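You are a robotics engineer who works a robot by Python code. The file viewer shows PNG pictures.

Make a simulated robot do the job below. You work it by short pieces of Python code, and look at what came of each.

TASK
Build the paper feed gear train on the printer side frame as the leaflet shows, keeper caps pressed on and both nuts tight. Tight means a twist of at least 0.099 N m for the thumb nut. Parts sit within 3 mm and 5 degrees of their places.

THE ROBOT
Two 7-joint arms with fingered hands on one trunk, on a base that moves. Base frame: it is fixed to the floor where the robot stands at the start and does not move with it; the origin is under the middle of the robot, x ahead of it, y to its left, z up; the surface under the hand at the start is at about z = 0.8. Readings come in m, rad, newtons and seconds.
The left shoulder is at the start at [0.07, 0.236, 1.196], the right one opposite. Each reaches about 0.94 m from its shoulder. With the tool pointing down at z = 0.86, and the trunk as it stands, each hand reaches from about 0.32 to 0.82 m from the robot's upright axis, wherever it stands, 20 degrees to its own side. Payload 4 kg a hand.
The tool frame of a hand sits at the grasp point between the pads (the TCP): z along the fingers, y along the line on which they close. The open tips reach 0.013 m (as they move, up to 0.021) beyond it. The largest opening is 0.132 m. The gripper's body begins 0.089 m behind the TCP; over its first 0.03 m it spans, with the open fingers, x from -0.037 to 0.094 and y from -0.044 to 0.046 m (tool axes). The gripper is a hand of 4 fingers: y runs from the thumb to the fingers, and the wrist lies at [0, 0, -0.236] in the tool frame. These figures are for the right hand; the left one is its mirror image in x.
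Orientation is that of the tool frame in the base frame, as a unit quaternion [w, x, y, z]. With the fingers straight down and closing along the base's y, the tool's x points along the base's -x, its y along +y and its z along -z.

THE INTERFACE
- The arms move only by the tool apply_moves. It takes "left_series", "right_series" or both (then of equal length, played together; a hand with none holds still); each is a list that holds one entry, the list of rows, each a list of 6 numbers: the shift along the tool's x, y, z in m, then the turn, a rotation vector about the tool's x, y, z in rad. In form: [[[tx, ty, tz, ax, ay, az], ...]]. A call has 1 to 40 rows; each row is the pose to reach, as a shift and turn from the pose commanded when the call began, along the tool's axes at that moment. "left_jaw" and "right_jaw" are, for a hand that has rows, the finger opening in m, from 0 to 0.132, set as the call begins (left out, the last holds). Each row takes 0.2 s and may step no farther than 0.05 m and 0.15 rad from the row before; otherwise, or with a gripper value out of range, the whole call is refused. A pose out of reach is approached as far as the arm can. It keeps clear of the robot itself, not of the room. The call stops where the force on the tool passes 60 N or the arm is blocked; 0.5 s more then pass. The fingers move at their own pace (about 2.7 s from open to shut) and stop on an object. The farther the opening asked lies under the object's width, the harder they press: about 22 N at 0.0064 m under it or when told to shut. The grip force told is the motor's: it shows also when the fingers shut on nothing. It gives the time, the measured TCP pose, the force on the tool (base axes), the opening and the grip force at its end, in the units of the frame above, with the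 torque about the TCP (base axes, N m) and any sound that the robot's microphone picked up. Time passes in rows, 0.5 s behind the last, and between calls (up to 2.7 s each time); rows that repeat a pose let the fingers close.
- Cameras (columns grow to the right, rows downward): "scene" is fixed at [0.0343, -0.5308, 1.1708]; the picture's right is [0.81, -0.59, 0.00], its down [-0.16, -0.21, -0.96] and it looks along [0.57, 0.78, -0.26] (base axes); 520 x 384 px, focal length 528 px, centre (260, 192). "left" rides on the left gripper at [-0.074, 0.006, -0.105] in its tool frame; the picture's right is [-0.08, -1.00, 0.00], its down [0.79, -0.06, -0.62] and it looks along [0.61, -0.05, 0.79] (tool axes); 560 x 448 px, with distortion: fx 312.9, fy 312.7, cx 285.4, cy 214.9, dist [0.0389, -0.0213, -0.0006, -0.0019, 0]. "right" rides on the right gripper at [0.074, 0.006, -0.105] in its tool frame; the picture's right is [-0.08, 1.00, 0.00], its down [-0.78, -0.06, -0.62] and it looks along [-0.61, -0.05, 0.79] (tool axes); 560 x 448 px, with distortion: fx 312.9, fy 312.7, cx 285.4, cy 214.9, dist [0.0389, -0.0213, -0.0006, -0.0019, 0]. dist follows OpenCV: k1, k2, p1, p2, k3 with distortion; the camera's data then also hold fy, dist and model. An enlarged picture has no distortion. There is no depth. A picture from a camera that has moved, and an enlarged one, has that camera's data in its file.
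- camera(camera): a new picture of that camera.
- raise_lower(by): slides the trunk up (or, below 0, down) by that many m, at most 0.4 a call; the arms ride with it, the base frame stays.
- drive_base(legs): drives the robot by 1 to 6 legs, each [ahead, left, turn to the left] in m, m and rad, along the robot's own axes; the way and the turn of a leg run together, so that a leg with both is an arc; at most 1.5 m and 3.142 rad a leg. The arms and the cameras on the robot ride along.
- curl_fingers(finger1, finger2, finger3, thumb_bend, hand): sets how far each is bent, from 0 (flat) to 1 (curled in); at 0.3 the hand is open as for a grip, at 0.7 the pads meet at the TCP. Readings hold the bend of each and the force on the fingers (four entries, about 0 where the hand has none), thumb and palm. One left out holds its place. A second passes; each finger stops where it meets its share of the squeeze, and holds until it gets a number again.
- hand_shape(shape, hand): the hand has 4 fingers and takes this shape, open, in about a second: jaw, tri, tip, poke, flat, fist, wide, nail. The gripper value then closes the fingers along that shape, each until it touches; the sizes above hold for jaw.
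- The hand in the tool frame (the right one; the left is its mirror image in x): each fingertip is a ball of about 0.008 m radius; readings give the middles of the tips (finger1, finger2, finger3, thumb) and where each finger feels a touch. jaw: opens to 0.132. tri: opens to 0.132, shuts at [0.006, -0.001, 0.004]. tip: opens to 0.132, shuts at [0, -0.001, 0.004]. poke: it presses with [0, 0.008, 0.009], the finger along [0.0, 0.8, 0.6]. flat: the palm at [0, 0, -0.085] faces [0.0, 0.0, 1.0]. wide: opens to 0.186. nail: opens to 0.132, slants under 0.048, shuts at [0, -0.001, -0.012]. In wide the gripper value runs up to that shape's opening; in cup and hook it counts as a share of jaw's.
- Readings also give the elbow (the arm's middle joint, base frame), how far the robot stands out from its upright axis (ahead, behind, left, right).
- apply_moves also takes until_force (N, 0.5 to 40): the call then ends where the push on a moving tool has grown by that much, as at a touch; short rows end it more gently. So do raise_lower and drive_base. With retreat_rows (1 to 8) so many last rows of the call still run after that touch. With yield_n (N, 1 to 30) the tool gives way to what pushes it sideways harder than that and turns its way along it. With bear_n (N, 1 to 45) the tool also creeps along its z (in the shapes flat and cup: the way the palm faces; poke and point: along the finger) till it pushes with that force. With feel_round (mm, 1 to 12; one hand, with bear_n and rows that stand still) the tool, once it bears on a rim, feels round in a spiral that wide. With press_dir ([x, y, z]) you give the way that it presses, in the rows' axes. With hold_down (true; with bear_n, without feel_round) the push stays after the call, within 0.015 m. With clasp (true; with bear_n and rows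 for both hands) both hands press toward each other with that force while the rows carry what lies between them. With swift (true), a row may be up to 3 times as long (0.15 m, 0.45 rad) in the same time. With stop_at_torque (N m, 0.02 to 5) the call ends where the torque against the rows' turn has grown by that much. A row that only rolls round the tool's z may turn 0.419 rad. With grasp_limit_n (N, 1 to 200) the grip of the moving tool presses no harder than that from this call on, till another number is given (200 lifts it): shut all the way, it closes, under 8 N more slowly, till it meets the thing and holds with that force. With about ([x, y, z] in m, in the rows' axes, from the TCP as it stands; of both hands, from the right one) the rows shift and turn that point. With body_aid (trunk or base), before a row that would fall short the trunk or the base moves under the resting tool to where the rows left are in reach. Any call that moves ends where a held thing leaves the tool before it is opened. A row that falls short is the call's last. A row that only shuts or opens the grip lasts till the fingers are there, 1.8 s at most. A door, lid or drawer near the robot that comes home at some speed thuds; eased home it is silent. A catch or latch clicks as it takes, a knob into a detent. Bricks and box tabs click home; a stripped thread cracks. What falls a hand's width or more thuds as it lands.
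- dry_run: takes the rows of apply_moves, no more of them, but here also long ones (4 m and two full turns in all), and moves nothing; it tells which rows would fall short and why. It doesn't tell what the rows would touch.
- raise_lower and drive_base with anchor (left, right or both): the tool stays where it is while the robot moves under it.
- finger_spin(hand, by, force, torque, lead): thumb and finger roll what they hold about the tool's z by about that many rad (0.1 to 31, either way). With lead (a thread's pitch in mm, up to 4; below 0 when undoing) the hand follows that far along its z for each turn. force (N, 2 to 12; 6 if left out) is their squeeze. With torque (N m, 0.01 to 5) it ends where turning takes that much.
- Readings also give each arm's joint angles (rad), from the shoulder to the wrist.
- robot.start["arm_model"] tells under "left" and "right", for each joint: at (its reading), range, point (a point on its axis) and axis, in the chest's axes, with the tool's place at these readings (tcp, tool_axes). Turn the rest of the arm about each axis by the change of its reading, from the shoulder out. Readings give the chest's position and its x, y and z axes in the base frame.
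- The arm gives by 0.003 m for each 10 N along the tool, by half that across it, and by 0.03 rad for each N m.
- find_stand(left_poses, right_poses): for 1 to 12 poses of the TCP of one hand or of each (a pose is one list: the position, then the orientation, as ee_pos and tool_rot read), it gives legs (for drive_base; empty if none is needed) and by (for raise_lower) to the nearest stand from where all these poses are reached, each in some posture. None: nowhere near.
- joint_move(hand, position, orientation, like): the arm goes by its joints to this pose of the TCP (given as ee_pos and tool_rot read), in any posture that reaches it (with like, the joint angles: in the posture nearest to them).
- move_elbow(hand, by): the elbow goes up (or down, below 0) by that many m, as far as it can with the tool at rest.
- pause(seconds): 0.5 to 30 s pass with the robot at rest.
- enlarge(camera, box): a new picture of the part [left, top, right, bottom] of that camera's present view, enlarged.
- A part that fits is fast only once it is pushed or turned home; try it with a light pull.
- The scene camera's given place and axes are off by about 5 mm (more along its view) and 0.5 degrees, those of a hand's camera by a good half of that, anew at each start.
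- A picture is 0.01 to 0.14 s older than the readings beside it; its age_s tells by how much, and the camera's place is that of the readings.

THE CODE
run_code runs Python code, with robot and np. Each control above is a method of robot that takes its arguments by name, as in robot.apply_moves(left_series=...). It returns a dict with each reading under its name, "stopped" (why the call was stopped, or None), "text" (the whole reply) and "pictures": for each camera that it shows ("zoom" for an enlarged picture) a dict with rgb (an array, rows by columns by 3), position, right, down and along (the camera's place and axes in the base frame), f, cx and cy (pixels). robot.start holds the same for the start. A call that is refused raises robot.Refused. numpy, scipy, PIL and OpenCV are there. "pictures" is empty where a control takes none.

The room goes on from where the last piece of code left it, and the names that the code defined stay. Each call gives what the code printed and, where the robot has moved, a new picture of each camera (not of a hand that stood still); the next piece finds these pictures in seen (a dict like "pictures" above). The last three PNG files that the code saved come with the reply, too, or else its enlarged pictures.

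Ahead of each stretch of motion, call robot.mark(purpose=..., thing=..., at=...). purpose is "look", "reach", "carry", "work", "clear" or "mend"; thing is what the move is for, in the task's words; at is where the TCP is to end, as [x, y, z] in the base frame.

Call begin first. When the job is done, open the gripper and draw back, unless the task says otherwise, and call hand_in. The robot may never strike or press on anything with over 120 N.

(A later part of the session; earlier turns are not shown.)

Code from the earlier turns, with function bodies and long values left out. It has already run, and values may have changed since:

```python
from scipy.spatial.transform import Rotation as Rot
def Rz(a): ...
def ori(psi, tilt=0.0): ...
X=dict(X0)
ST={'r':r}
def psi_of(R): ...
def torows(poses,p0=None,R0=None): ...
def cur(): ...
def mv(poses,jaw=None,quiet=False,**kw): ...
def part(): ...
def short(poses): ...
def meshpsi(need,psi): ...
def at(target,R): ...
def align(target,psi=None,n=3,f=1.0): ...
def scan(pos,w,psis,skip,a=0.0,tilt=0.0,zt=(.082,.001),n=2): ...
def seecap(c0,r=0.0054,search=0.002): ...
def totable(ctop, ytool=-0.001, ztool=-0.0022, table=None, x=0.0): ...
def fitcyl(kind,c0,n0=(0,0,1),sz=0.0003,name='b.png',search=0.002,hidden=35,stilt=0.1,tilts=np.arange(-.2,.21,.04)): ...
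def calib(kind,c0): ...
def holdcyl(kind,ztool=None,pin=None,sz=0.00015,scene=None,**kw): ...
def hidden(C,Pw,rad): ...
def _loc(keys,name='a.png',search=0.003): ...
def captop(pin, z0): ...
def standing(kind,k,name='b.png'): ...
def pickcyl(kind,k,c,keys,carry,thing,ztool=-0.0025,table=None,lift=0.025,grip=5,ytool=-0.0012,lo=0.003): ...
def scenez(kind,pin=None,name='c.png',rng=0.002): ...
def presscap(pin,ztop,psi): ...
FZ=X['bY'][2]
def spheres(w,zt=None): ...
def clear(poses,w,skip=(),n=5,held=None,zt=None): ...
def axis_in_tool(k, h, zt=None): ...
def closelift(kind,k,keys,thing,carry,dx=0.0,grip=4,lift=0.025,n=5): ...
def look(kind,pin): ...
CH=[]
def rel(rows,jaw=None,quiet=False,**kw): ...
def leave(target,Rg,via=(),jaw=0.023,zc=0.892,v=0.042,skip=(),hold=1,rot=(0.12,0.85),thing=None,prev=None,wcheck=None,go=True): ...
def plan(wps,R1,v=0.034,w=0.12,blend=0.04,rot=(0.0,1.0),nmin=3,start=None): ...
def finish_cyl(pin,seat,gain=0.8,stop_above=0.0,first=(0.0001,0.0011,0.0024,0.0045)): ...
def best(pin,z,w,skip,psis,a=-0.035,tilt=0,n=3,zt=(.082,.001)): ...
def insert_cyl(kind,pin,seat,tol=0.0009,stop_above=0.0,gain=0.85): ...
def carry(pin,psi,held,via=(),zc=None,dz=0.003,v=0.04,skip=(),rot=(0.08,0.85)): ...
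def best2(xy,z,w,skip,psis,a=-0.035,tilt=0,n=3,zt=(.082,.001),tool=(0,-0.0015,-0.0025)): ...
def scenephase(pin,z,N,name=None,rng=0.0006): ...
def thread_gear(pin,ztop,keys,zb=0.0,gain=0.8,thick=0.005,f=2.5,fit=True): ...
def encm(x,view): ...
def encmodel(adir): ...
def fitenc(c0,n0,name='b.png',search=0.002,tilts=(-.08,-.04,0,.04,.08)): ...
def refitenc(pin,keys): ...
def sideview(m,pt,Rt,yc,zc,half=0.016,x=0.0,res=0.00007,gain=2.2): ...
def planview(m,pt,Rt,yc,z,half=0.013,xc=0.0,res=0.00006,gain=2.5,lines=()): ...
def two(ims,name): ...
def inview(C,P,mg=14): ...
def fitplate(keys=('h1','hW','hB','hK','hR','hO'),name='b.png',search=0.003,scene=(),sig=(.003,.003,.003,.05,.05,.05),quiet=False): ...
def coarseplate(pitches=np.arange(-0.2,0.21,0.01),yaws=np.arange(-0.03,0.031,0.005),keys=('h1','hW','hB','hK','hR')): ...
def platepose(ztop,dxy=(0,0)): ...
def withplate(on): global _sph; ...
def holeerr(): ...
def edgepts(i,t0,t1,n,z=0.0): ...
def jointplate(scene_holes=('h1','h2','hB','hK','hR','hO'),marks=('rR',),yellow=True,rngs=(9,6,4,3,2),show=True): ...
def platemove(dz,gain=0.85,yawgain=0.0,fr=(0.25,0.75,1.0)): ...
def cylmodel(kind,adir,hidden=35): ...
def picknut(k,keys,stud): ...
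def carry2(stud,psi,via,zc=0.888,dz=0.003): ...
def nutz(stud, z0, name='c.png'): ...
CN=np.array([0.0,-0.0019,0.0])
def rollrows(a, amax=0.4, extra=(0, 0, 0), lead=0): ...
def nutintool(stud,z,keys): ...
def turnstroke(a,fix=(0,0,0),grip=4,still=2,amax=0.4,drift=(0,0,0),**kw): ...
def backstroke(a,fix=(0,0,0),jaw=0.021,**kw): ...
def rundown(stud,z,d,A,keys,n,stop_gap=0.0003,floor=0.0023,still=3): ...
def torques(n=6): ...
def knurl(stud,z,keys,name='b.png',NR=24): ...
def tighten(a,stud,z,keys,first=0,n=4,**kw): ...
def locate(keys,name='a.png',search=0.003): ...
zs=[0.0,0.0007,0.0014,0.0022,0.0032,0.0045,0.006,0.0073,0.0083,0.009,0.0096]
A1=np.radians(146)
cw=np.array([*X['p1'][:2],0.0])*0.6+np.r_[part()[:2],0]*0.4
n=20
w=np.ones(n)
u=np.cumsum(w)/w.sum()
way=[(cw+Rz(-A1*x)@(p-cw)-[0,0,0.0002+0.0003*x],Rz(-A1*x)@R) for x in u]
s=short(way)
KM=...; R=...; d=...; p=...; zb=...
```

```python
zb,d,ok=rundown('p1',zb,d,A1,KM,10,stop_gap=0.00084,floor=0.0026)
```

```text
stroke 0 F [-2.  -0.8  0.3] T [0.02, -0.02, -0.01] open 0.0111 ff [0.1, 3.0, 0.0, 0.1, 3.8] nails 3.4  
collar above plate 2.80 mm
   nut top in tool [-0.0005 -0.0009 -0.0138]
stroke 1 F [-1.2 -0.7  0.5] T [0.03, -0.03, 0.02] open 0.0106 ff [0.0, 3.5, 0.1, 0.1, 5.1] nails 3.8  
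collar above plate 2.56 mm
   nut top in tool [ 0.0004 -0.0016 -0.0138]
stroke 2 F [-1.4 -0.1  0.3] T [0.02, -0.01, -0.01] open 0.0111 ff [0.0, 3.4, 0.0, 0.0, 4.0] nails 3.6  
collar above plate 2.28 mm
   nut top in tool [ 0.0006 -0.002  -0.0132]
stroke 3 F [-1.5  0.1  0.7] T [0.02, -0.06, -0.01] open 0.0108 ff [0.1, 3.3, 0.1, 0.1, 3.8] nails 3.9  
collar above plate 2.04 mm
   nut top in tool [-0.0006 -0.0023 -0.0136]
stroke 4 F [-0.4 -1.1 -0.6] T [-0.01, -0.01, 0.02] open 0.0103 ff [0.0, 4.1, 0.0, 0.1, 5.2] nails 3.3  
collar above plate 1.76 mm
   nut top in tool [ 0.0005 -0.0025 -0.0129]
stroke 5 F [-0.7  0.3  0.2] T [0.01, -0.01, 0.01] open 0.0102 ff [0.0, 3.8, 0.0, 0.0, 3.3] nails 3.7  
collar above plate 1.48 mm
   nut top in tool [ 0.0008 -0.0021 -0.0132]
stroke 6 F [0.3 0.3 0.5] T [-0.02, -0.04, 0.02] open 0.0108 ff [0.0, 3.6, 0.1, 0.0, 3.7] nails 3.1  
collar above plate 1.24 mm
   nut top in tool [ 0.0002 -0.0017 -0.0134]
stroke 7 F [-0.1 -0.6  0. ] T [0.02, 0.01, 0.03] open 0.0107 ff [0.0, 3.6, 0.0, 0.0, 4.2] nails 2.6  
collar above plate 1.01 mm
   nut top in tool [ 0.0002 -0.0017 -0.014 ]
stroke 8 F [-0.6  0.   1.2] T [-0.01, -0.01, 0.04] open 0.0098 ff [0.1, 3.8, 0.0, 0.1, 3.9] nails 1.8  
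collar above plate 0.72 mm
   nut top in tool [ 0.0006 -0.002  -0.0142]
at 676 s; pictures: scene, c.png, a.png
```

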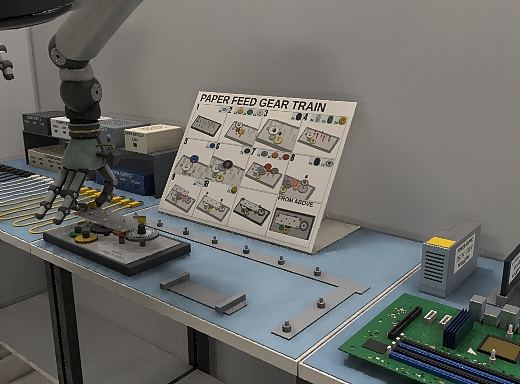

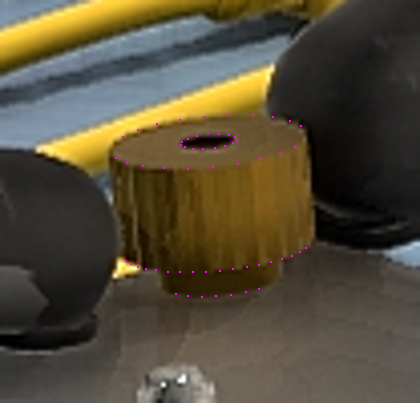

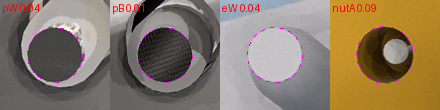

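```python
r=turnstroke(1.72,fix=(0.0003,0,0),still=3)
d,k0=knurl('p1',zb-0.00017,['pW','pB','eW','rR']); zb=nutz('p1',zb-0.00017)
```

```text
t=679.0 | pos [0.3548 0.4984 0.8509] psi 13.3 z [-0.008 -0.003] | F [-0.8, -1.1, 3.4] T [-0.01, -0.04, 0.0] | open 0.0109 grip 4.3 ff [0.0, 3.7, 0.0, 0.0, 4.7]
    ['right_touch: [-, [-0.0011, 0.0064, -0.0111], -, [0.0014, -0.0087, -0.0122]]']
located [0.3567 0.4982 0.8527] z [-0.0071 -0.0029] psi 13.18 ['pW', 'pB', 'eW', 'nutA'] shift [-0.5  2.5 -0.7] max res 0.21
   located minus aim (mm): [ 0.9 -0.3  2.7] turn (mrad) [-2.8  2.9 -1.2]
nut top in tool [ 0.0007 -0.0018 -0.0114]
knurl angle 12.2 of 15 deg (arcs: [12.4 12. ], depth [0.073 0.055]) hand 13.2
collar above plate 0.60 mm
at 679 s; pictures: scene, right, a.png, b.png, c.png
```

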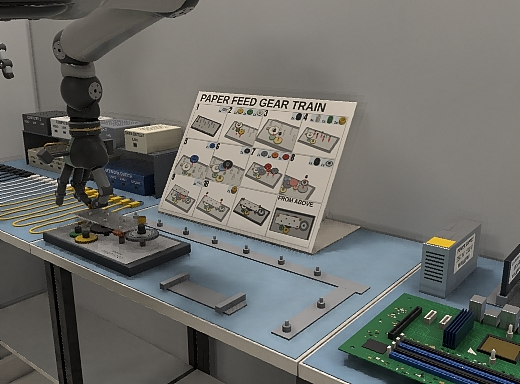

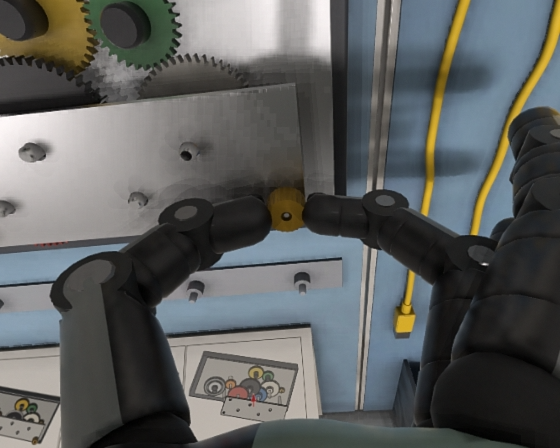

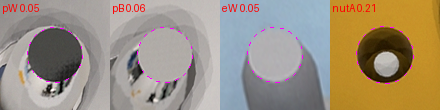

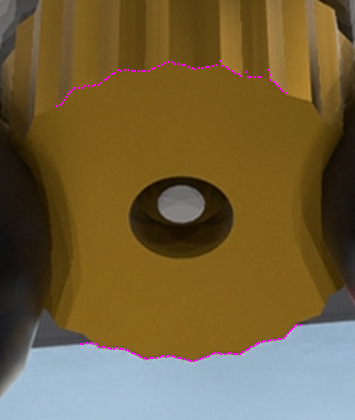

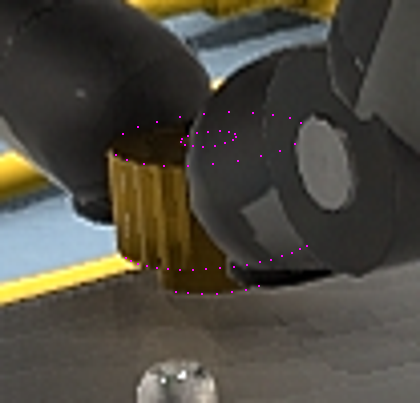

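```python
r=rel(rollrows(-0.87,0.35,lead=1),jaw=0.021,grasp_limit_n=200)
KM=['pW','pB','eW','rR']
zb=nutz('p1',zb); d,k1=knurl('p1',zb,KM)
```

```text
t=681.2 | pos [0.3539 0.4979 0.8509] psi 63.3 z [-0.002 -0.004] | F [-0.4, 0.1, 0.1] T [-0.01, 0.0, 0.01] | open 0.0216 grip 0.0 ff [0.0, 0.0, 0.0, 0.0, 0.0]
collar above plate 0.55 mm
located [0.3549 0.4973 0.852 ] z [-0.0061 -0.002 ] psi 62.76 ['pW', 'pB', 'rR', 'nutA'] shift [ 0.   0.4 -0.6] max res 0.16
   located minus aim (mm): [-0.5  0.1 -0.7] turn (mrad) [ 0.9 -1.  -4.5]
nut top in tool [ 0.0002 -0.0018 -0.0121]
knurl angle 11.9 of 15 deg (arcs: [12.2 11.5], depth [0.069 0.064]) hand 62.8
at 681 s; pictures: scene, right, c.png, a.png, b.png
```

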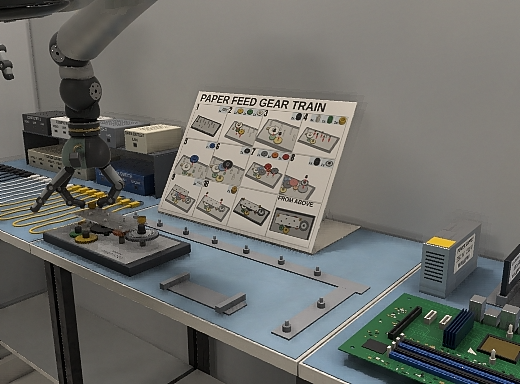

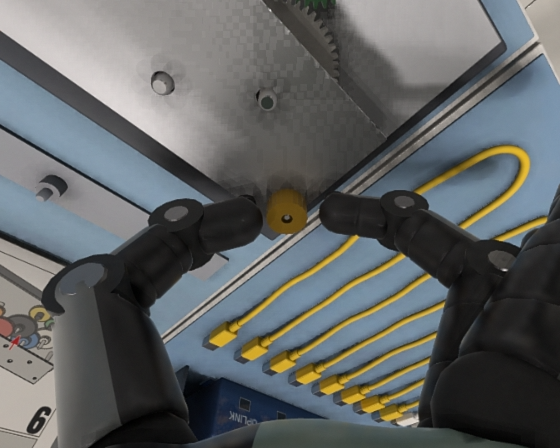

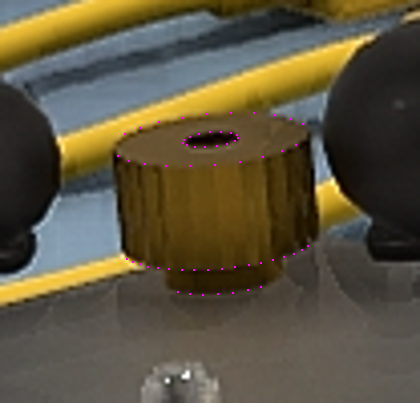

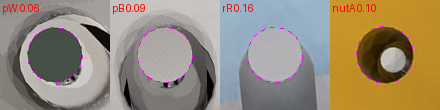

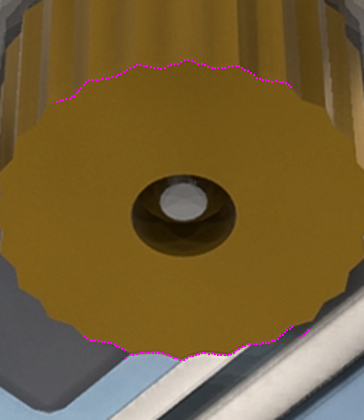

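```python
import inspect
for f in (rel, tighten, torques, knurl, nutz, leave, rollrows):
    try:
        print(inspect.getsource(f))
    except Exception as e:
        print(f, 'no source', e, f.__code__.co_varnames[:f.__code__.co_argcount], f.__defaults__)
print(cur())
print(zb, KM, CN)
print(knurl('p1',zb,KM))
from PIL import Image
p=robot.camera(camera='right')['pictures']['right']
Image.fromarray(p['rgb']).resize((1120,896)).save('r.png')
```

```text
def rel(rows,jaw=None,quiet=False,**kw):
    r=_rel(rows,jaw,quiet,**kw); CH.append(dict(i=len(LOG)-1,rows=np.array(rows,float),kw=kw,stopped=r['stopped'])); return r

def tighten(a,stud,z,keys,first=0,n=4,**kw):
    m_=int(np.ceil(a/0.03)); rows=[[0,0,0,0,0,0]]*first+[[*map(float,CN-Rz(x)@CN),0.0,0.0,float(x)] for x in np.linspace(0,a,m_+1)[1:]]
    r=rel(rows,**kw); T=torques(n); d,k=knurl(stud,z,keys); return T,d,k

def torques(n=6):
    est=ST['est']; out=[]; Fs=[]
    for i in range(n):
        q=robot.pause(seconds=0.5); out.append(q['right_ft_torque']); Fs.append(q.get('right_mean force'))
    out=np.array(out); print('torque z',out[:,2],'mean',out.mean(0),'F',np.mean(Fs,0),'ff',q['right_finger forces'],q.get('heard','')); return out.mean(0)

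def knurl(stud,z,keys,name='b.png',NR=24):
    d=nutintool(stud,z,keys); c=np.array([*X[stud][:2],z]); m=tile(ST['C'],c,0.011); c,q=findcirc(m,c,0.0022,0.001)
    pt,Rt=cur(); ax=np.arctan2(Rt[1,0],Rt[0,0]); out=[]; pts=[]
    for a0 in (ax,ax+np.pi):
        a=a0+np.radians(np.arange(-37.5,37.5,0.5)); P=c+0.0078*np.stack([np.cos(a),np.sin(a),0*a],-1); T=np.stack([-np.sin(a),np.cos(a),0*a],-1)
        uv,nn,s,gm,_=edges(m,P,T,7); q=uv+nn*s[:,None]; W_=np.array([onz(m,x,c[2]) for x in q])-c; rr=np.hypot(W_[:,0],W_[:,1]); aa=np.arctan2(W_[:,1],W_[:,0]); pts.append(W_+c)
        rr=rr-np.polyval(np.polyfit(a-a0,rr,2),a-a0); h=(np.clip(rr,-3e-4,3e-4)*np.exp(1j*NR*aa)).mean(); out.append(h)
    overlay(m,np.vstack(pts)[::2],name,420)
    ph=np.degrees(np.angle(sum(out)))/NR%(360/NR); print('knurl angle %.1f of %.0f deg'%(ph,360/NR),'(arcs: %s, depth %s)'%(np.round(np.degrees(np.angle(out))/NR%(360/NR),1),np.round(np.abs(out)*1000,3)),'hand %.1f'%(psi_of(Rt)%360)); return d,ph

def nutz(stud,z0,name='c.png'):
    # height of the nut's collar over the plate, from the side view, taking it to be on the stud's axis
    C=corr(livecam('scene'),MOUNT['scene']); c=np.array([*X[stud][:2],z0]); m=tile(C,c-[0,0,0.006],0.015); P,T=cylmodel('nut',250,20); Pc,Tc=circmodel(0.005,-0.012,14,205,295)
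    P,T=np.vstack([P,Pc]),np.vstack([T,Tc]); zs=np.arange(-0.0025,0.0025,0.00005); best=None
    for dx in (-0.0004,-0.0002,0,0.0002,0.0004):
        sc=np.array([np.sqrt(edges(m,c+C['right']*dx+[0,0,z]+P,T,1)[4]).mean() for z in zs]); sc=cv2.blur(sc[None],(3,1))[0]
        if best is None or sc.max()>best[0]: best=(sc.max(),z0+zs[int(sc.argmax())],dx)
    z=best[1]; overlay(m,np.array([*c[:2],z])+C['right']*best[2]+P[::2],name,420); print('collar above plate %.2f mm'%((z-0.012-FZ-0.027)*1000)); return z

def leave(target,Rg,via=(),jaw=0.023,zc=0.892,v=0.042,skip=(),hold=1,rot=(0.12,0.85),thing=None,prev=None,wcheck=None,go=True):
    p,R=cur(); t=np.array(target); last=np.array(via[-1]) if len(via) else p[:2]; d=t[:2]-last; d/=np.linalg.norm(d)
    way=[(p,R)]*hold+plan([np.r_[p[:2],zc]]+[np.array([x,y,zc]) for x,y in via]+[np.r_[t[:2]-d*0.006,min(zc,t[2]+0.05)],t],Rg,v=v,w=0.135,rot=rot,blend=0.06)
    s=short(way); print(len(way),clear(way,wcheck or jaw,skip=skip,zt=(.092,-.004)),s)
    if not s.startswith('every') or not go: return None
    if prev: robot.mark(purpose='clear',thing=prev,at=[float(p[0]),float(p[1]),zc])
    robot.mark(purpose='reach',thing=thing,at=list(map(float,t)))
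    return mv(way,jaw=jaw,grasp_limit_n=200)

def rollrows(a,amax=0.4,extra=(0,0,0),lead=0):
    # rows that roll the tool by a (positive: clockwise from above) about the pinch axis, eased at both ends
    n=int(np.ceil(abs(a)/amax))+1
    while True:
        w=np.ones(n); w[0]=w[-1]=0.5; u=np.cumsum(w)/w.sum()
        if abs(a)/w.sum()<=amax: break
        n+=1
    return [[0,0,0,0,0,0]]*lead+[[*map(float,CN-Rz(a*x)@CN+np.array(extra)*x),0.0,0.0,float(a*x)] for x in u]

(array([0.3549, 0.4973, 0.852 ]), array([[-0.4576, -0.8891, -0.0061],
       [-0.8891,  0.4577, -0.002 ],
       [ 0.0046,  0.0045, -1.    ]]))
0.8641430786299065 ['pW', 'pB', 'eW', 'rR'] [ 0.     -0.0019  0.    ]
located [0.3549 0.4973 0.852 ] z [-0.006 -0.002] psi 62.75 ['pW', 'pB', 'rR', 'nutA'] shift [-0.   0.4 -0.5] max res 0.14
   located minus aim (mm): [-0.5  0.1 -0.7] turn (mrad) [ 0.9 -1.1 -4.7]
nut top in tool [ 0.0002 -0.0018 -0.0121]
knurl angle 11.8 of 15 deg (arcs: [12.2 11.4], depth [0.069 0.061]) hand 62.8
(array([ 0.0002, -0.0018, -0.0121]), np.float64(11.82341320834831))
at 681 s; pictures: a.png, b.png, r.png
```

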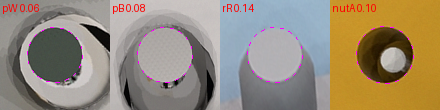

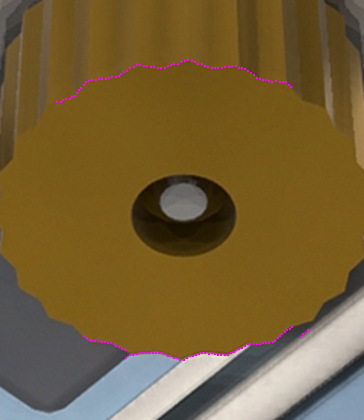

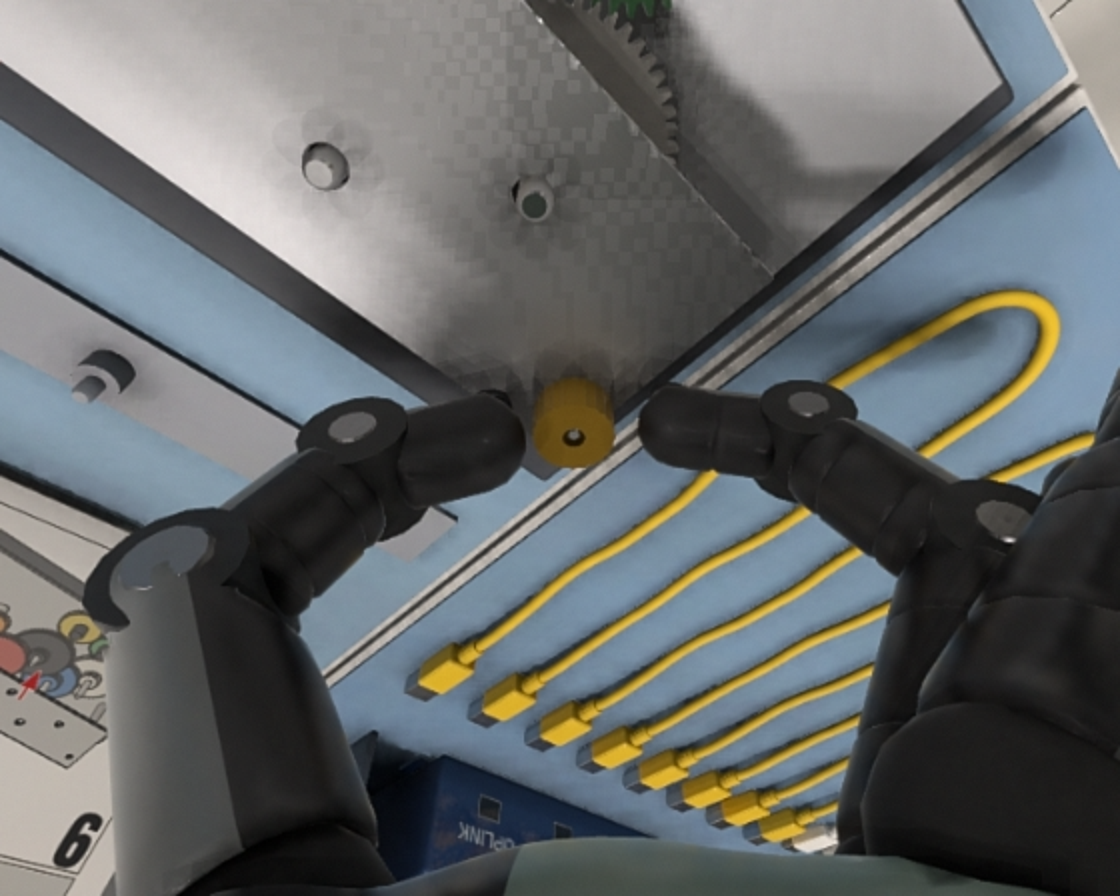

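```python
robot.mark(purpose='work',thing='second thumb nut',at=[0.3549,0.4973,0.8496])
r=rel([[0.0001,0,0.0024,0,0,0]]*6,jaw=0.0,grasp_limit_n=200)
print(r['text'][:1500])
d,k=knurl('p1',zb,KM)
```

```text
t=682.8 | pos [0.3538 0.497  0.8484] psi 62.9 z [-0.003 -0.002] | F [0.3, -0.8, -0.4] T [0.0, 0.02, -0.01] | open 0.0091 grip 21.8 ff [0.0, 18.4, 0.1, 0.0, 19.0]
    ['right_mean force: [0.63, -0.07, 0.31]', 'right_touch: [-, [0.0004, 0.0063, -0.0118], -, [-0.0006, -0.0094, -0.0136]]']
clock: 682.8
left_ee_pos: [0.2249, 0.725, 1.117]
left_tool_rot: [-0.001, -0.246, 0.969, -0.001]
left_contact_force: [-0.7, 0.1, -1.1]
left_mean force: [-0.16, -0.09, 0.02]
left_ft_torque: [0.03, 0.04, 0.02]
left_opening: 0.1318
left_gripper_force: 0.0
left_shape: jaw
left_bend: [0.3, 0.3, 0.3, 0.3]
left_finger forces: [0.0, 0.0, 0.0, 0.0, 0.0, 0.0]
left_fingertips: [[-0.0226, 0.0741, 0.0045], [0.0, 0.0736, 0.0045], [0.0229, 0.0738, 0.0051], [0.0008, -0.0763, 0.0041]]
left_joint angles: [-0.33, 2.525, 0.321, 1.983, -0.962, 0.71, -2.169]
left_elbow: [-0.0651, 0.6668, 1.5151]
right_ee_pos: [0.3538, 0.497, 0.8484]
right_tool_rot: [-0.002, -0.522, 0.853, 0.0]
right_contact_force: [0.3, -0.8, -0.4]
right_mean force: [0.63, -0.07, 0.31]
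right_ft_torque: [0.0, 0.02, -0.01]
right_opening: 0.0091
right_gripper_force: 21.8
right_shape: nail
right_bend: [0.15, 0.74, 0.14, 0.9]
right_finger forces: [0.0, 18.4, 0.1, 0.0, 19.0, 0.1]
right_fingertips: [[0.0225, 0.0899, -0.0025], [0.0001, 0.0111, -0.0116], [-0.0233, 0.0901, -0.0028], [0.0, -0.0153, -0.0131]]
right_touch: [-, [0.0004, 0.0063, -0.0118], -, [-0.0006, -0.0094, -0.0136]]
right_joint angles: [1.733, -0.113, -2.079, 1.477, -1.058, 0.208, 1.004]
right_elbow: [0.4123, 0.2462, 1.2919]
right joints allow a turn about the tool's z of: [2.094, -2.618]
trunk travel left (down, up): [-0.729, 0.211]
robot x, y, heading: [-0.0282, 0.1959, 0.494]
stands out: [0.574, 0.288, 0.512, 0.297]
chest position: [-0.0259, 0.201, 1.2513]
chest axes: [[0.
located [0.3553 0.4969 0.8487] z [-0.0046 -0.0017] psi 62.95 ['pW', 'pB', 'rR', 'nutA'] shift [-0.5  0.2 -0.2] max res 0.15
   located minus aim (mm): [ 0.5 -0.4 -0.9] turn (mrad) [ 0.3 -1.4  3.4]
nut top in tool [ 0.0001 -0.0012 -0.0154]
knurl angle 12.4 of 15 deg (arcs: [12.2 12.6], depth [0.075 0.053]) hand 62.9
at 683 s; pictures: scene, right, a.png, b.png
```

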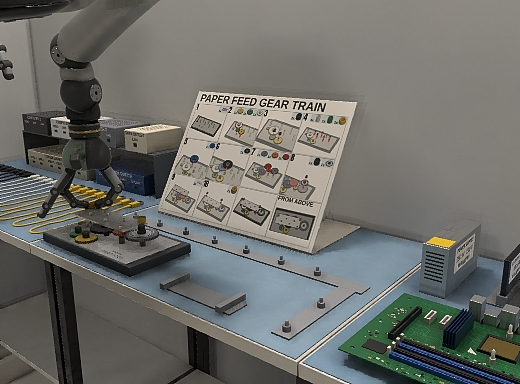

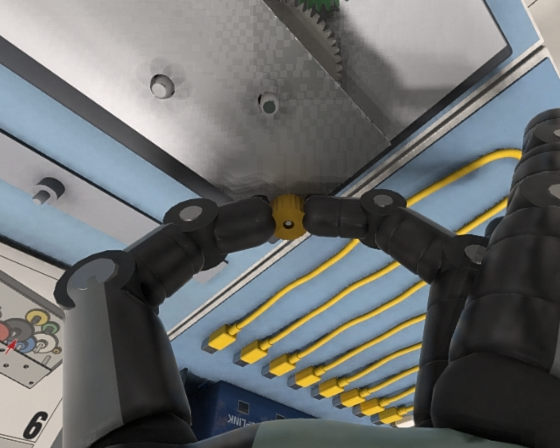

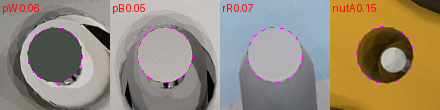

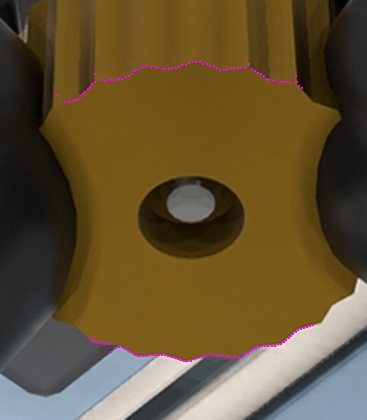

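```python
T0=torques(2)
T,d,k=tighten(0.6,'p1',zb,KM,stop_at_torque=0.12)
print(CH[-1]['stopped'])
```

```text
torque z [ 0.04 -0.02] mean [0.025 0.03  0.01 ] F [ 0.215 -0.675 -0.09 ] ff [0.0, 18.2, 0.0, 0.0, 19.2, 0.0] 
t=688.0 | pos [0.3551 0.4987 0.8488] psi 29.2 z [-0.006  0.   ] | F [0.8, -2.6, 0.7] T [0.06, 0.02, 0.07] | open 0.0088 grip 21.4 ff [0.0, 17.9, 0.0, 0.0, 20.7]
    ['right_touch: [-, [0.0004, 0.006, -0.0121], -, [0.0001, -0.0089, -0.0126]]']
torque z [0.02 0.05 0.02 0.03] mean [0.045  0.0025 0.03  ] F [ 0.6025 -2.2375  0.11  ] ff [0.1, 18.2, 0.0, 0.0, 20.7, 0.0] 
located [0.3559 0.4975 0.8488] z [-0.0073 -0.0011] psi 29.10 ['pW', 'pB', 'eW', 'nutA'] shift [-0.4  0.7 -0.1] max res 0.18
   located minus aim (mm): [-0.2 -0.2  0. ] turn (mrad) [0.7 2.8 9.3]
nut top in tool [ 0.0002 -0.0013 -0.0154]
knurl angle 9.5 of 15 deg (arcs: [9.7 9.4], depth [0.065 0.05 ]) hand 29.1
None
at 690 s; pictures: scene, right, a.png, b.png
```

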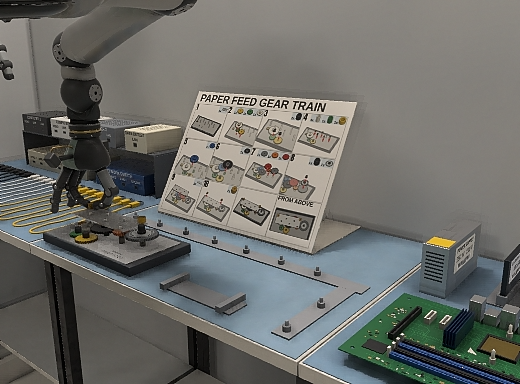

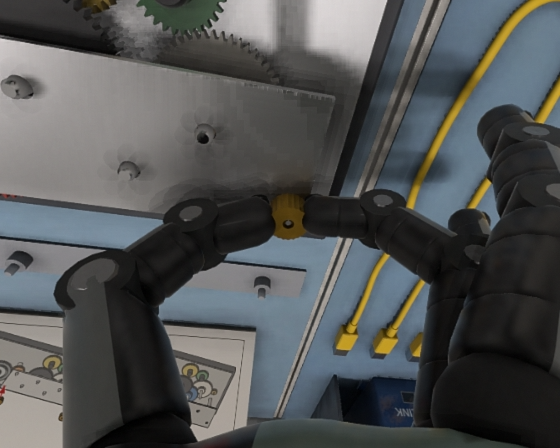

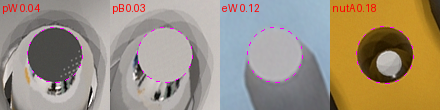

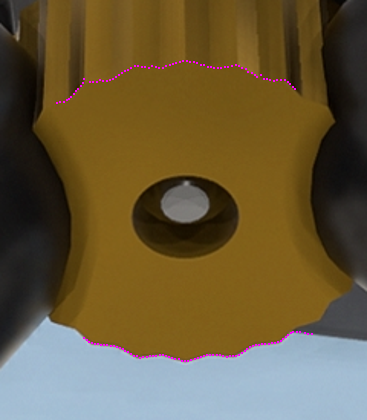

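```python
print(ST.keys())
T,d,k=tighten(0.7,'p1',zb,KM,stop_at_torque=0.10)
print(CH[-1]['stopped'])
```

```text
dict_keys(['r', 'C', 'loc', 'locobs', 'est', 'pred', 'shape'])
t=695.1 | pos [0.3568 0.4984 0.8484] psi -10.9 z [-0.002 -0.002] | F [-2.0, -0.4, 1.3] T [0.03, -0.03, 0.05] | open 0.0084 grip 21.8 ff [0.0, 19.1, 0.1, 0.0, 20.4]
    ['right_touch: [-, [-0.0012, 0.0063, -0.0123], -, [0.0006, -0.0097, -0.0129]]']
torque z [0.08 0.08 0.06 0.09] mean [ 0.045  -0.025   0.0775] F [-0.9875 -1.96    1.64  ] ff [0.0, 18.9, 0.0, 0.0, 21.6, 0.0] 
located [0.3568 0.4973 0.8486] z [-0.0071 -0.001 ] psi -10.96 ['pW', 'eW', 'rR', 'nutA'] shift [-1.1  0.6 -0.1] max res 0.21
   located minus aim (mm): [-0.3 -0.4 -0.1] turn (mrad) [ 0.1 -0.2  0.7]
nut top in tool [ 0.0003 -0.0011 -0.0155]
knurl angle 2.8 of 15 deg (arcs: [3.  2.7], depth [0.068 0.059]) hand 349.0
None
at 697 s; pictures: scene, right, a.png, b.png
```

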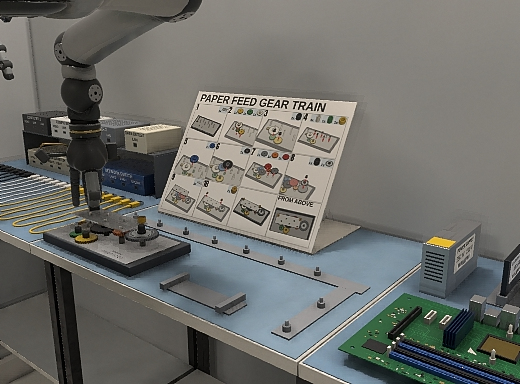

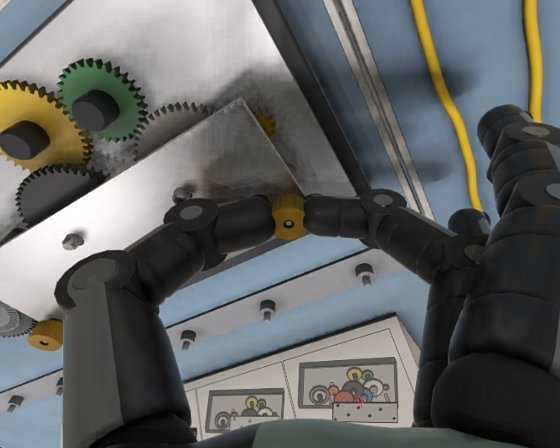

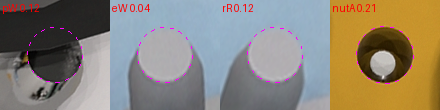

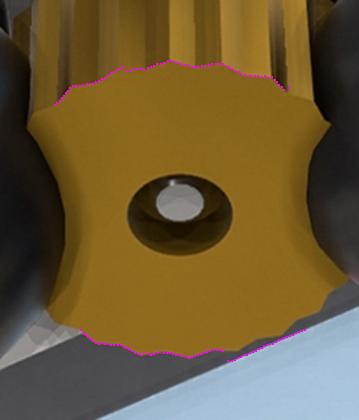

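```python
T,d,k=tighten(0.24,'p1',zb,KM,stop_at_torque=0.05)
print(CH[-1]['stopped'])
```

```text
t=699.0 | pos [0.3569 0.4985 0.8485] psi -24.7 z [-0.004 -0.001] | F [-1.3, -2.0, 0.5] T [0.01, 0.0, 0.12] | open 0.0084 grip 22.3 ff [0.1, 19.3, 0.0, 0.0, 21.1]
    ['right_touch: [-, [-0.0007, 0.0061, -0.0124], -, [0.0004, -0.0082, -0.0138]]']
torque z [0.13 0.16 0.09 0.1 ] mean [ 0.045  -0.0075  0.12  ] F [-1.8825 -0.7525 -0.045 ] ff [0.0, 19.6, 0.1, 0.1, 20.7, 0.0] 
located [0.3577 0.4968 0.8484] z [-0.0067 -0.0012] psi -24.88 ['rR', 'nutA'] shift [-0.1  1.1  0.6] max res 0.11
   located minus aim (mm): [ 0.5 -0.4 -0.2] turn (mrad) [-0.2 -0.4 -2.9]
nut top in tool [ 0.001  -0.0011 -0.0157]
knurl angle 6.1 of 15 deg (arcs: [6.1 6.1], depth [0.067 0.062]) hand 335.1
None
at 701 s; pictures: scene, right, a.png, b.png
```

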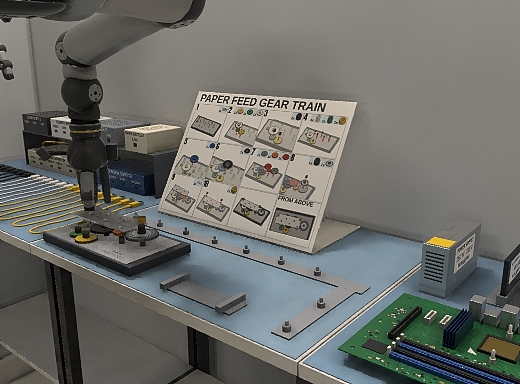

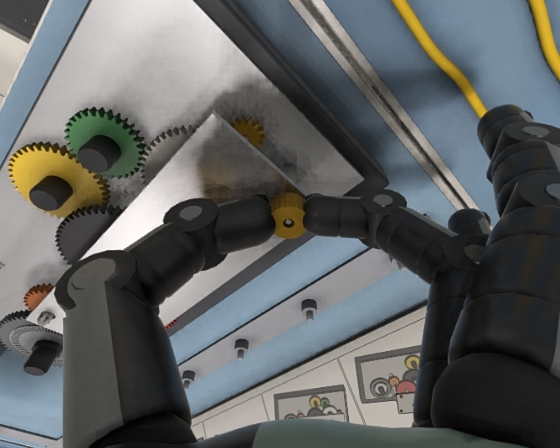

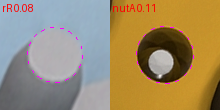

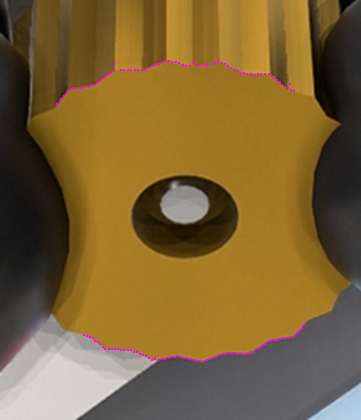

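```python
T,d,k=tighten(0.15,'p1',zb,KM,n=6,stop_at_torque=0.05)
print(CH[-1]['stopped'], ST['r'].get('heard'), ST['r'].get('sound'))
```

```text
t=702.3 | pos [0.3573 0.4983 0.8486] psi -33.2 z [-0.005 -0.003] | F [-2.4, 0.1, 0.4] T [0.05, -0.05, 0.13] | open 0.0084 grip 22.2 ff [0.0, 20.0, 0.0, 0.0, 21.2]
    ['right_touch: [-, [-0.0008, 0.0073, -0.0124], -, [0.0008, -0.0094, -0.013]]']
torque z [0.09 0.13 0.15 0.11 0.15 0.14] mean [ 0.0167 -0.05    0.1283] F [-2.4867 -0.0017  0.02  ] ff [0.0, 20.6, 0.0, 0.0, 21.7, 0.1] 
located [0.3578 0.4966 0.8485] z [-0.0057 -0.0017] psi -33.31 ['rR', 'nutA'] shift [-0.   0.8  0.3] max res 0.08
   located minus aim (mm): [-0.2 -0.1  0.1] turn (mrad) [-0.4 -1.   2.9]
nut top in tool [ 0.001  -0.0011 -0.0157]
knurl angle 13.7 of 15 deg (arcs: [13.7 13.6], depth [0.063 0.065]) hand 326.7
None None None
at 705 s; pictures: scene, right, a.png, b.png
```

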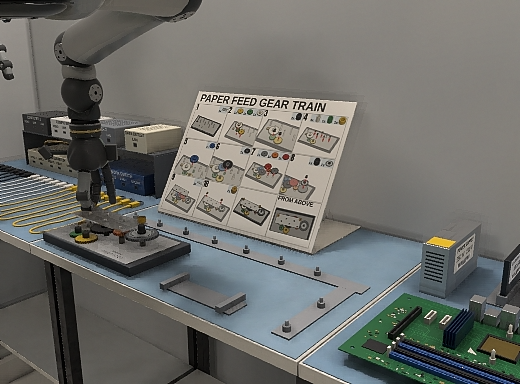

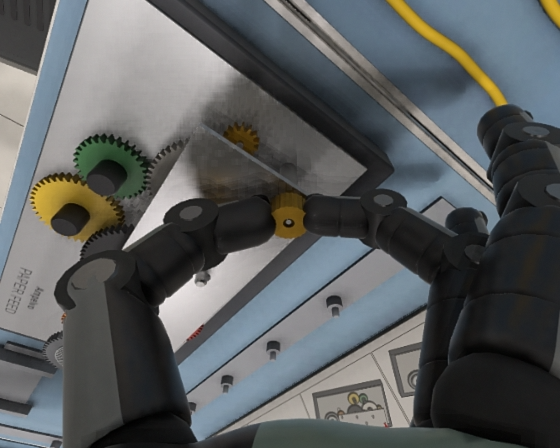

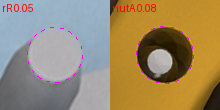

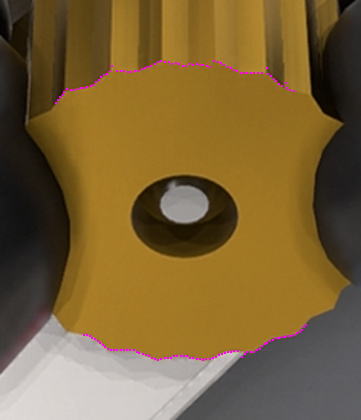

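```python
T=torques(8)
print(ST['r']["right joints allow a turn about the tool's z of"] if "right joints allow a turn about the tool's z of" in ST['r'] else [k for k in ST['r'] if 'allow' in k])
print(ST['r']['right_joint angles'])
p,R=cur()
for ps in (-33,-38,-43,-48):
    Rg=ori(ps) if ori.__code__.co_argcount-len(ori.__defaults__ or ())==1 else None
    try: print(ps, clear([(p,Rg)],0.016,skip=()))
    except Exception as e: print(e)
print({k:np.round(v,4) for k,v in X.items()})
Image.fromarray(seen['scene']['rgb']).save('s.png')
```

```text
torque z [0.1  0.14 0.15 0.14 0.16 0.17 0.17 0.16] mean [ 0.0288 -0.0325  0.1487] F [-2.6025 -0.0712  0.0362] ff [0.0, 20.5, 0.0, 0.1, 21.6, 0.1] 
[0.524, -3.665]
[1.618, -0.07, -1.923, 1.428, -1.222, 0.099, 2.585]
-33 plate -1.9(thumb@0), pinW 0.5(thumb@0), stud1 6.1(thumb@0), post1 7.0(finger@0), whiteS 17.8(thumb@0)
-38 plate -1.9(thumb@0), pinW 1.7(thumb@0), stud1 6.0(thumb@0), post1 7.1(finger@0), whiteS 18.1(thumb@0)
-43 plate -1.9(thumb@0), pinW 3.6(thumb@0), stud1 5.9(thumb@0), post1 7.1(finger@0), whiteS 18.5(thumb@0)
-48 plate -1.9(thumb@0), stud1 5.8(thumb@0), pinW 5.8(thumb@0), post1 7.1(thumb@0), mot 19.0(thumb@0)
{'bB': array([0.3651, 0.4365, 0.8246]), 'bE': array([0.3818, 0.3114, 0.8245]), 'bG': array([0.3063, 0.4341, 0.8246]), 'bK': array([0.349 , 0.4021, 0.8246]), 'bO': array([0.3572, 0.3465, 0.8246]), 'bR': array([0.3777, 0.3821, 0.8246]), 'bW': array([0.3397, 0.4577, 0.8246]), 'bY': array([0.3093, 0.3993, 0.8246]), 'c1': array([0.4648, 0.1481, 0.8116]), 'c2': array([0.5126, 0.0719, 0.8114]), 'c3': array([0.5157, 0.0277, 0.8116]), 'fFL': array([0.3791, 0.5256, 0.8245]), 'fFR': array([0.4442, 0.2833, 0.8245]), 'fNL': array([0.2608, 0.4939, 0.8246]), 'fNR': array([0.3259, 0.2516, 0.8246]), 'gB': array([0.5001, 0.3694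, 0.8224]), 'gK': array([0.5414, 0.215 , 0.8223]), 'gO': array([ 0.5677, -0.0058,  0.8082]), 'gW': array([0.4586, 0.5238, 0.8223]), 'gY': array([0.446 , 0.2186, 0.8057]), 'h1': array([0.6272, 0.0896, 0.8034]), 'h2': array([0.7754, 0.1186, 0.8034]), 'hB': array([0.6875, 0.0921, 0.8035]), 'hK': array([0.7202, 0.0728, 0.8034]), 'hO': array([0.7761, 0.0752, 0.8034]), 'hR': array([0.7431, 0.0993, 0.8034]), 'hW': array([0.6637, 0.0692, 0.8034]), 'kA': array([ 0.6194, -0.0166,  0.8029]), 'kB': array([ 0.5908, -0.0246,  0.8029]), 'mot': array([0.3313, 0.4895, 0.8311]), 'n1': array([ 0.6516, -0.0025,  0.8123]), 'n2': array([0.7036, 0.0213, 0.8123]), 'p1': array([0.3565, 0.4963, 0.8631]), 'p2': array([0.4003, 0.3519, 0.8632]), 'pB': array([0.3651, 0.4365, 0.8572]), 'pE': array([0.3818, 0.3114, 0.8572]), 'pG': array([0.3063, 0.4341, 0.8362]), 'pK': array([0.349 , 0.402 , 0.8572]), 'pO': array([0.3572, 0.3465, 0.8572]), 'pR': array([0.3777, 0.382 , 0.8572]), 'pW': array([0.3398, 0.4576, 0.8571]), 'pY': array([0.3094, 0.3993, 0.8362]), 'qA': array([0.6174, 0.1001, 0.8034]), 'qB': array([0.6266, 0.0441, 0.8034]), 'qC': array([0.7901, 0.0706, 0.8034]), 'qD': array([0.7808, 0.1266, 0.8034]), 'r1': array([0.5814, 0.066 , 0.8181]), 'r2': array([ 0.5118, -0.0202,  0.8182]), 'rE': array([0.5207, 0.2922, 0.8181]), 'rG': array([ 0.4299, -0.0422,  0.8182]), 'rN': array([0.5622, 0.138 , 0.8182]), 'rR': array([0.4793, 0.4466, 0.8182]), 's1': array([0.3565, 0.4963, 0.8488]), 's2': array([0.4003, 0.3519, 0.8489]), 'sG': array([0.4906, 0.1707, 0.8126]), 'sW1': array([0.454 , 0.0228, 0.8184]), 'sW2': array([0.7467, 0.0246, 0.8184]), 'sW3': array([0.8197, 0.0436, 0.8184]), 'sY': array([0.8062, 0.1164, 0.8066]), 'tA': array([0.4017, 0.1876, 0.813 ]), 'tB': array([0.4044, 0.1784, 0.813 ]), 'tC': array([0.4331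, 0.072 , 0.813 ]), 'tD': array([0.4355, 0.0629, 0.813 ]), 'tE': array([0.3797, 0.0578, 0.813 ]), 'tF': array([0.3821, 0.0483, 0.8131]), 'tG': array([0.4303, 0.0509, 0.8029]), 'tH': array([0.3922, 0.0408, 0.8029]), 'pegW': array([0.4583, 0.524 , 0.818 ]), 'eB': array([0.5   , 0.3694, 0.8182]), 'eW': array([0.4586, 0.5237, 0.8182]), 'eK': array([0.5415, 0.2151, 0.8182]), 'eG': array([ 0.4299, -0.0422,  0.8182]), 'eN': array([0.5622, 0.138 , 0.8182]), 'nutA': array([0.3565, 0.4963, 0.8641])}
at 709 s; pictures: scene, s.png
```

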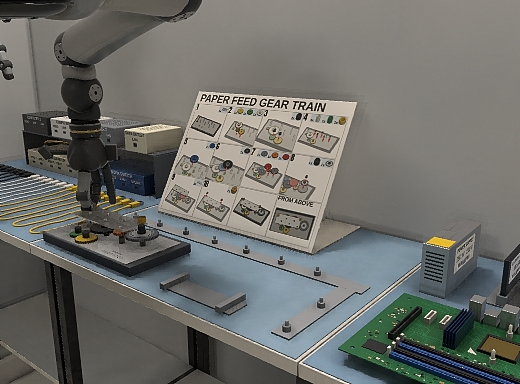

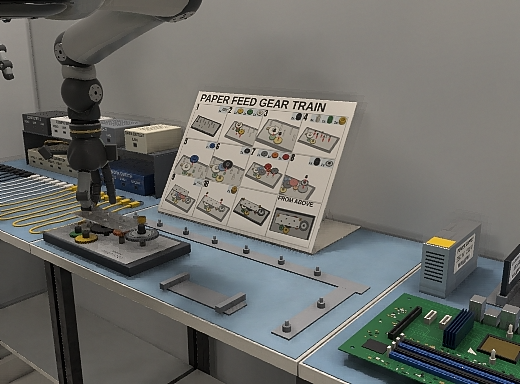

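```python
p,R=cur(); print(p,psi_of(R))
for w in (0.016,0.018,0.02,0.022,0.025):
    print(w,clear([(p,R)],w,skip=()), '||', clear([(p+[0,0,0.003],R)],w,skip=()))
tgt=np.array([0.36,0.30,0.99])
way=plan([np.r_[p[:2],0.93],tgt],ori(0),v=0.035,w=0.1,rot=(0.25,1.0),blend=0.05)
print(len(way),[np.round(a[0],4) for a in way]); print(clear(way,0.022,skip=())); print(short(way))
print(robot.start.get('right_ee_pos'))
Image.fromarray(seen['scene']['rgb']).save('s.png')
```

```text
[0.3578 0.4966 0.8485] -33.30659305000751
0.016 plate -1.8(thumb@0), pinW 0.7(thumb@0), stud1 6.1(thumb@0), post1 7.0(finger@0), whiteS 17.9(thumb@0) || plate 1.2(thumb@0), pinW 3.5(thumb@0), stud1 6.1(thumb@0), post1 9.0(finger@0), whiteS 20.8(thumb@0)
0.018 plate -1.8(thumb@0), pinW 0.5(thumb@0), stud1 7.1(thumb@0), post1 7.8(finger@0), whiteS 17.7(thumb@0) || plate 1.2(thumb@0), pinW 3.3(thumb@0), stud1 7.1(thumb@0), post1 9.7(finger@0), whiteS 20.5(thumb@0)
0.02 plate -1.8(thumb@0), pinW 0.3(thumb@0), stud1 8.1(thumb@0), post1 8.6(finger@0), whiteS 17.4(thumb@0) || plate 1.2(thumb@0), pinW 3.0(thumb@0), stud1 8.1(thumb@0), post1 10.4(finger@0), whiteS 20.1(thumb@0)
0.022 plate -1.8(thumb@0), pinW 0.1(thumb@0), stud1 9.1(thumb@0), post1 9.5(finger@0), whiteS 16.9(thumb@0) || plate 1.2(thumb@0), pinW 2.5(thumb@0), stud1 9.1(thumb@0), post1 11.2(finger@0), whiteS 19.7(thumb@0)
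0.025 plate -1.8(thumb@0), pinW -0.6(thumb@0), stud1 10.6(thumb@0), post1 10.7(finger@0), whiteS 16.4(thumb@0) || plate 1.2(thumb@0), pinW 1.9(thumb@0), stud1 10.6(thumb@0), post1 12.4(finger@0), whiteS 19.1(thumb@0)
14 [array([0.3578, 0.4966, 0.8523]), array([0.3578, 0.4966, 0.8634]), array([0.3578, 0.4966, 0.8808]), array([0.3578, 0.495 , 0.9034]), array([0.358 , 0.4822, 0.9261]), array([0.3582, 0.4585, 0.9411]), array([0.3585, 0.4313, 0.9499]), array([0.3588, 0.4039, 0.9583]), array([0.3591, 0.3769, 0.9665]), array([0.3594, 0.3518, 0.9742]), array([0.3597, 0.3302, 0.9808]), array([0.3598, 0.3138, 0.9858]), array([0.36  , 0.3034, 0.989 ]), array([0.36, 0.3 , 0.99])]
plate 2.0(thumb@0), pinW 3.3(thumb@0), stud1 9.1(thumb@0), post1 11.7(finger@0), whiteS 20.5(thumb@0)
every row is in reach
[0.4087, -0.0407, 1.1237]
at 709 s; pictures: scene, s.png
```

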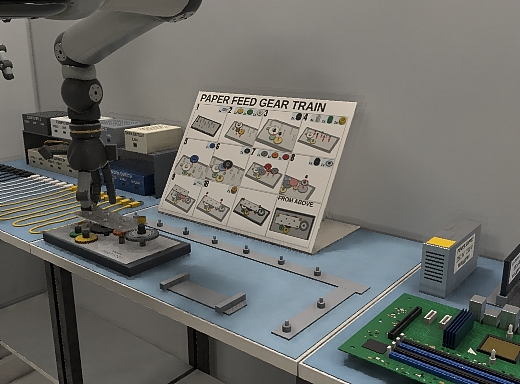

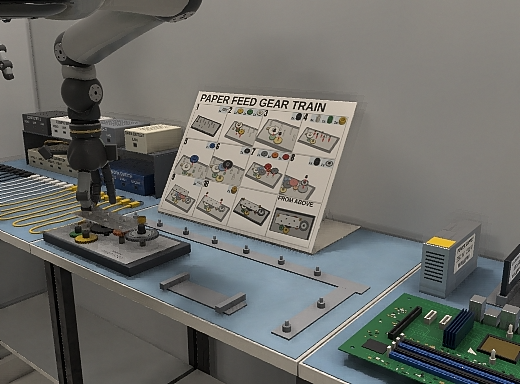

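```python
p,R=cur()
w1=[(p,R)]*2+plan([np.r_[p[:2],0.90]],R,v=0.022,w=0.1)
tgt=np.array([0.29,0.30,1.01])
w2=plan([np.r_[p[:2]+[-0.004,-0.012],0.95],tgt],ori(0),v=0.04,w=0.1,rot=(0.1,1.0),blend=0.05,start=w1[-1])
print(len(w1),len(w2),clear(w2,0.06),'|',clear(w2[2:],0.12),short(w1+w2))
assert short(w1+w2).startswith('every')
robot.mark(purpose='clear',thing='second thumb nut',at=list(map(float,tgt)))
r=mv(w1,jaw=0.022,grasp_limit_n=200)
print(r['stopped'])
if r['stopped'] is None and abs(r['right_ee_pos'][2]-0.90)<0.005:
    w2=plan([np.r_[p[:2]+[-0.004,-0.012],0.95],tgt],ori(0),v=0.04,w=0.1,rot=(0.1,1.0),blend=0.05)
    r=mv(w2,jaw=0.12)
    print(r['stopped'])
T=torques(2)
pic=robot.camera(camera='right')['pictures']['right']
Image.fromarray(pic['rgb']).resize((1120,896),Image.LANCZOS).save('r.png')
```

```text
6 12 pinW 33.9(thumb@0), plate 39.2(thumb@0), stud1 41.3(finger@0), pinB 46.8(thumb@0), post1 50.7(finger@0) | plate 71.0(thumb@0), pinW 72.4(thumb@0), pinK 74.0(thumb@0), pinB 77.8(thumb@0), stud1 77.8(finger@0) every row is in reach
t=712.0 | pos [0.355  0.4977 0.8999] psi -33.6 z [-0.006 -0.005] | F [-0.6, 0.1, 0.3] T [0.01, -0.02, -0.01] | open 0.0228 grip 0.0 ff [0.0, 0.0, 0.0, 0.1, 0.0]
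None
t=714.6 | pos [0.2877 0.2985 1.0091] psi -0.1 z [0.002 0.008] | F [1.0, 0.4, 0.8] T [0.0, 0.0, 0.04] | open 0.1201 grip 0.1 ff [0.0, 0.1, 0.0, 0.0, 0.0]
None
torque z [ 0.01 -0.03] mean [ 0.015 -0.005 -0.01 ] F [-0.115  0.    -0.13 ] ff [0.0, 0.0, 0.1, 0.1, 0.1, 0.1]
at 716 s; pictures: scene, right, r.png
```

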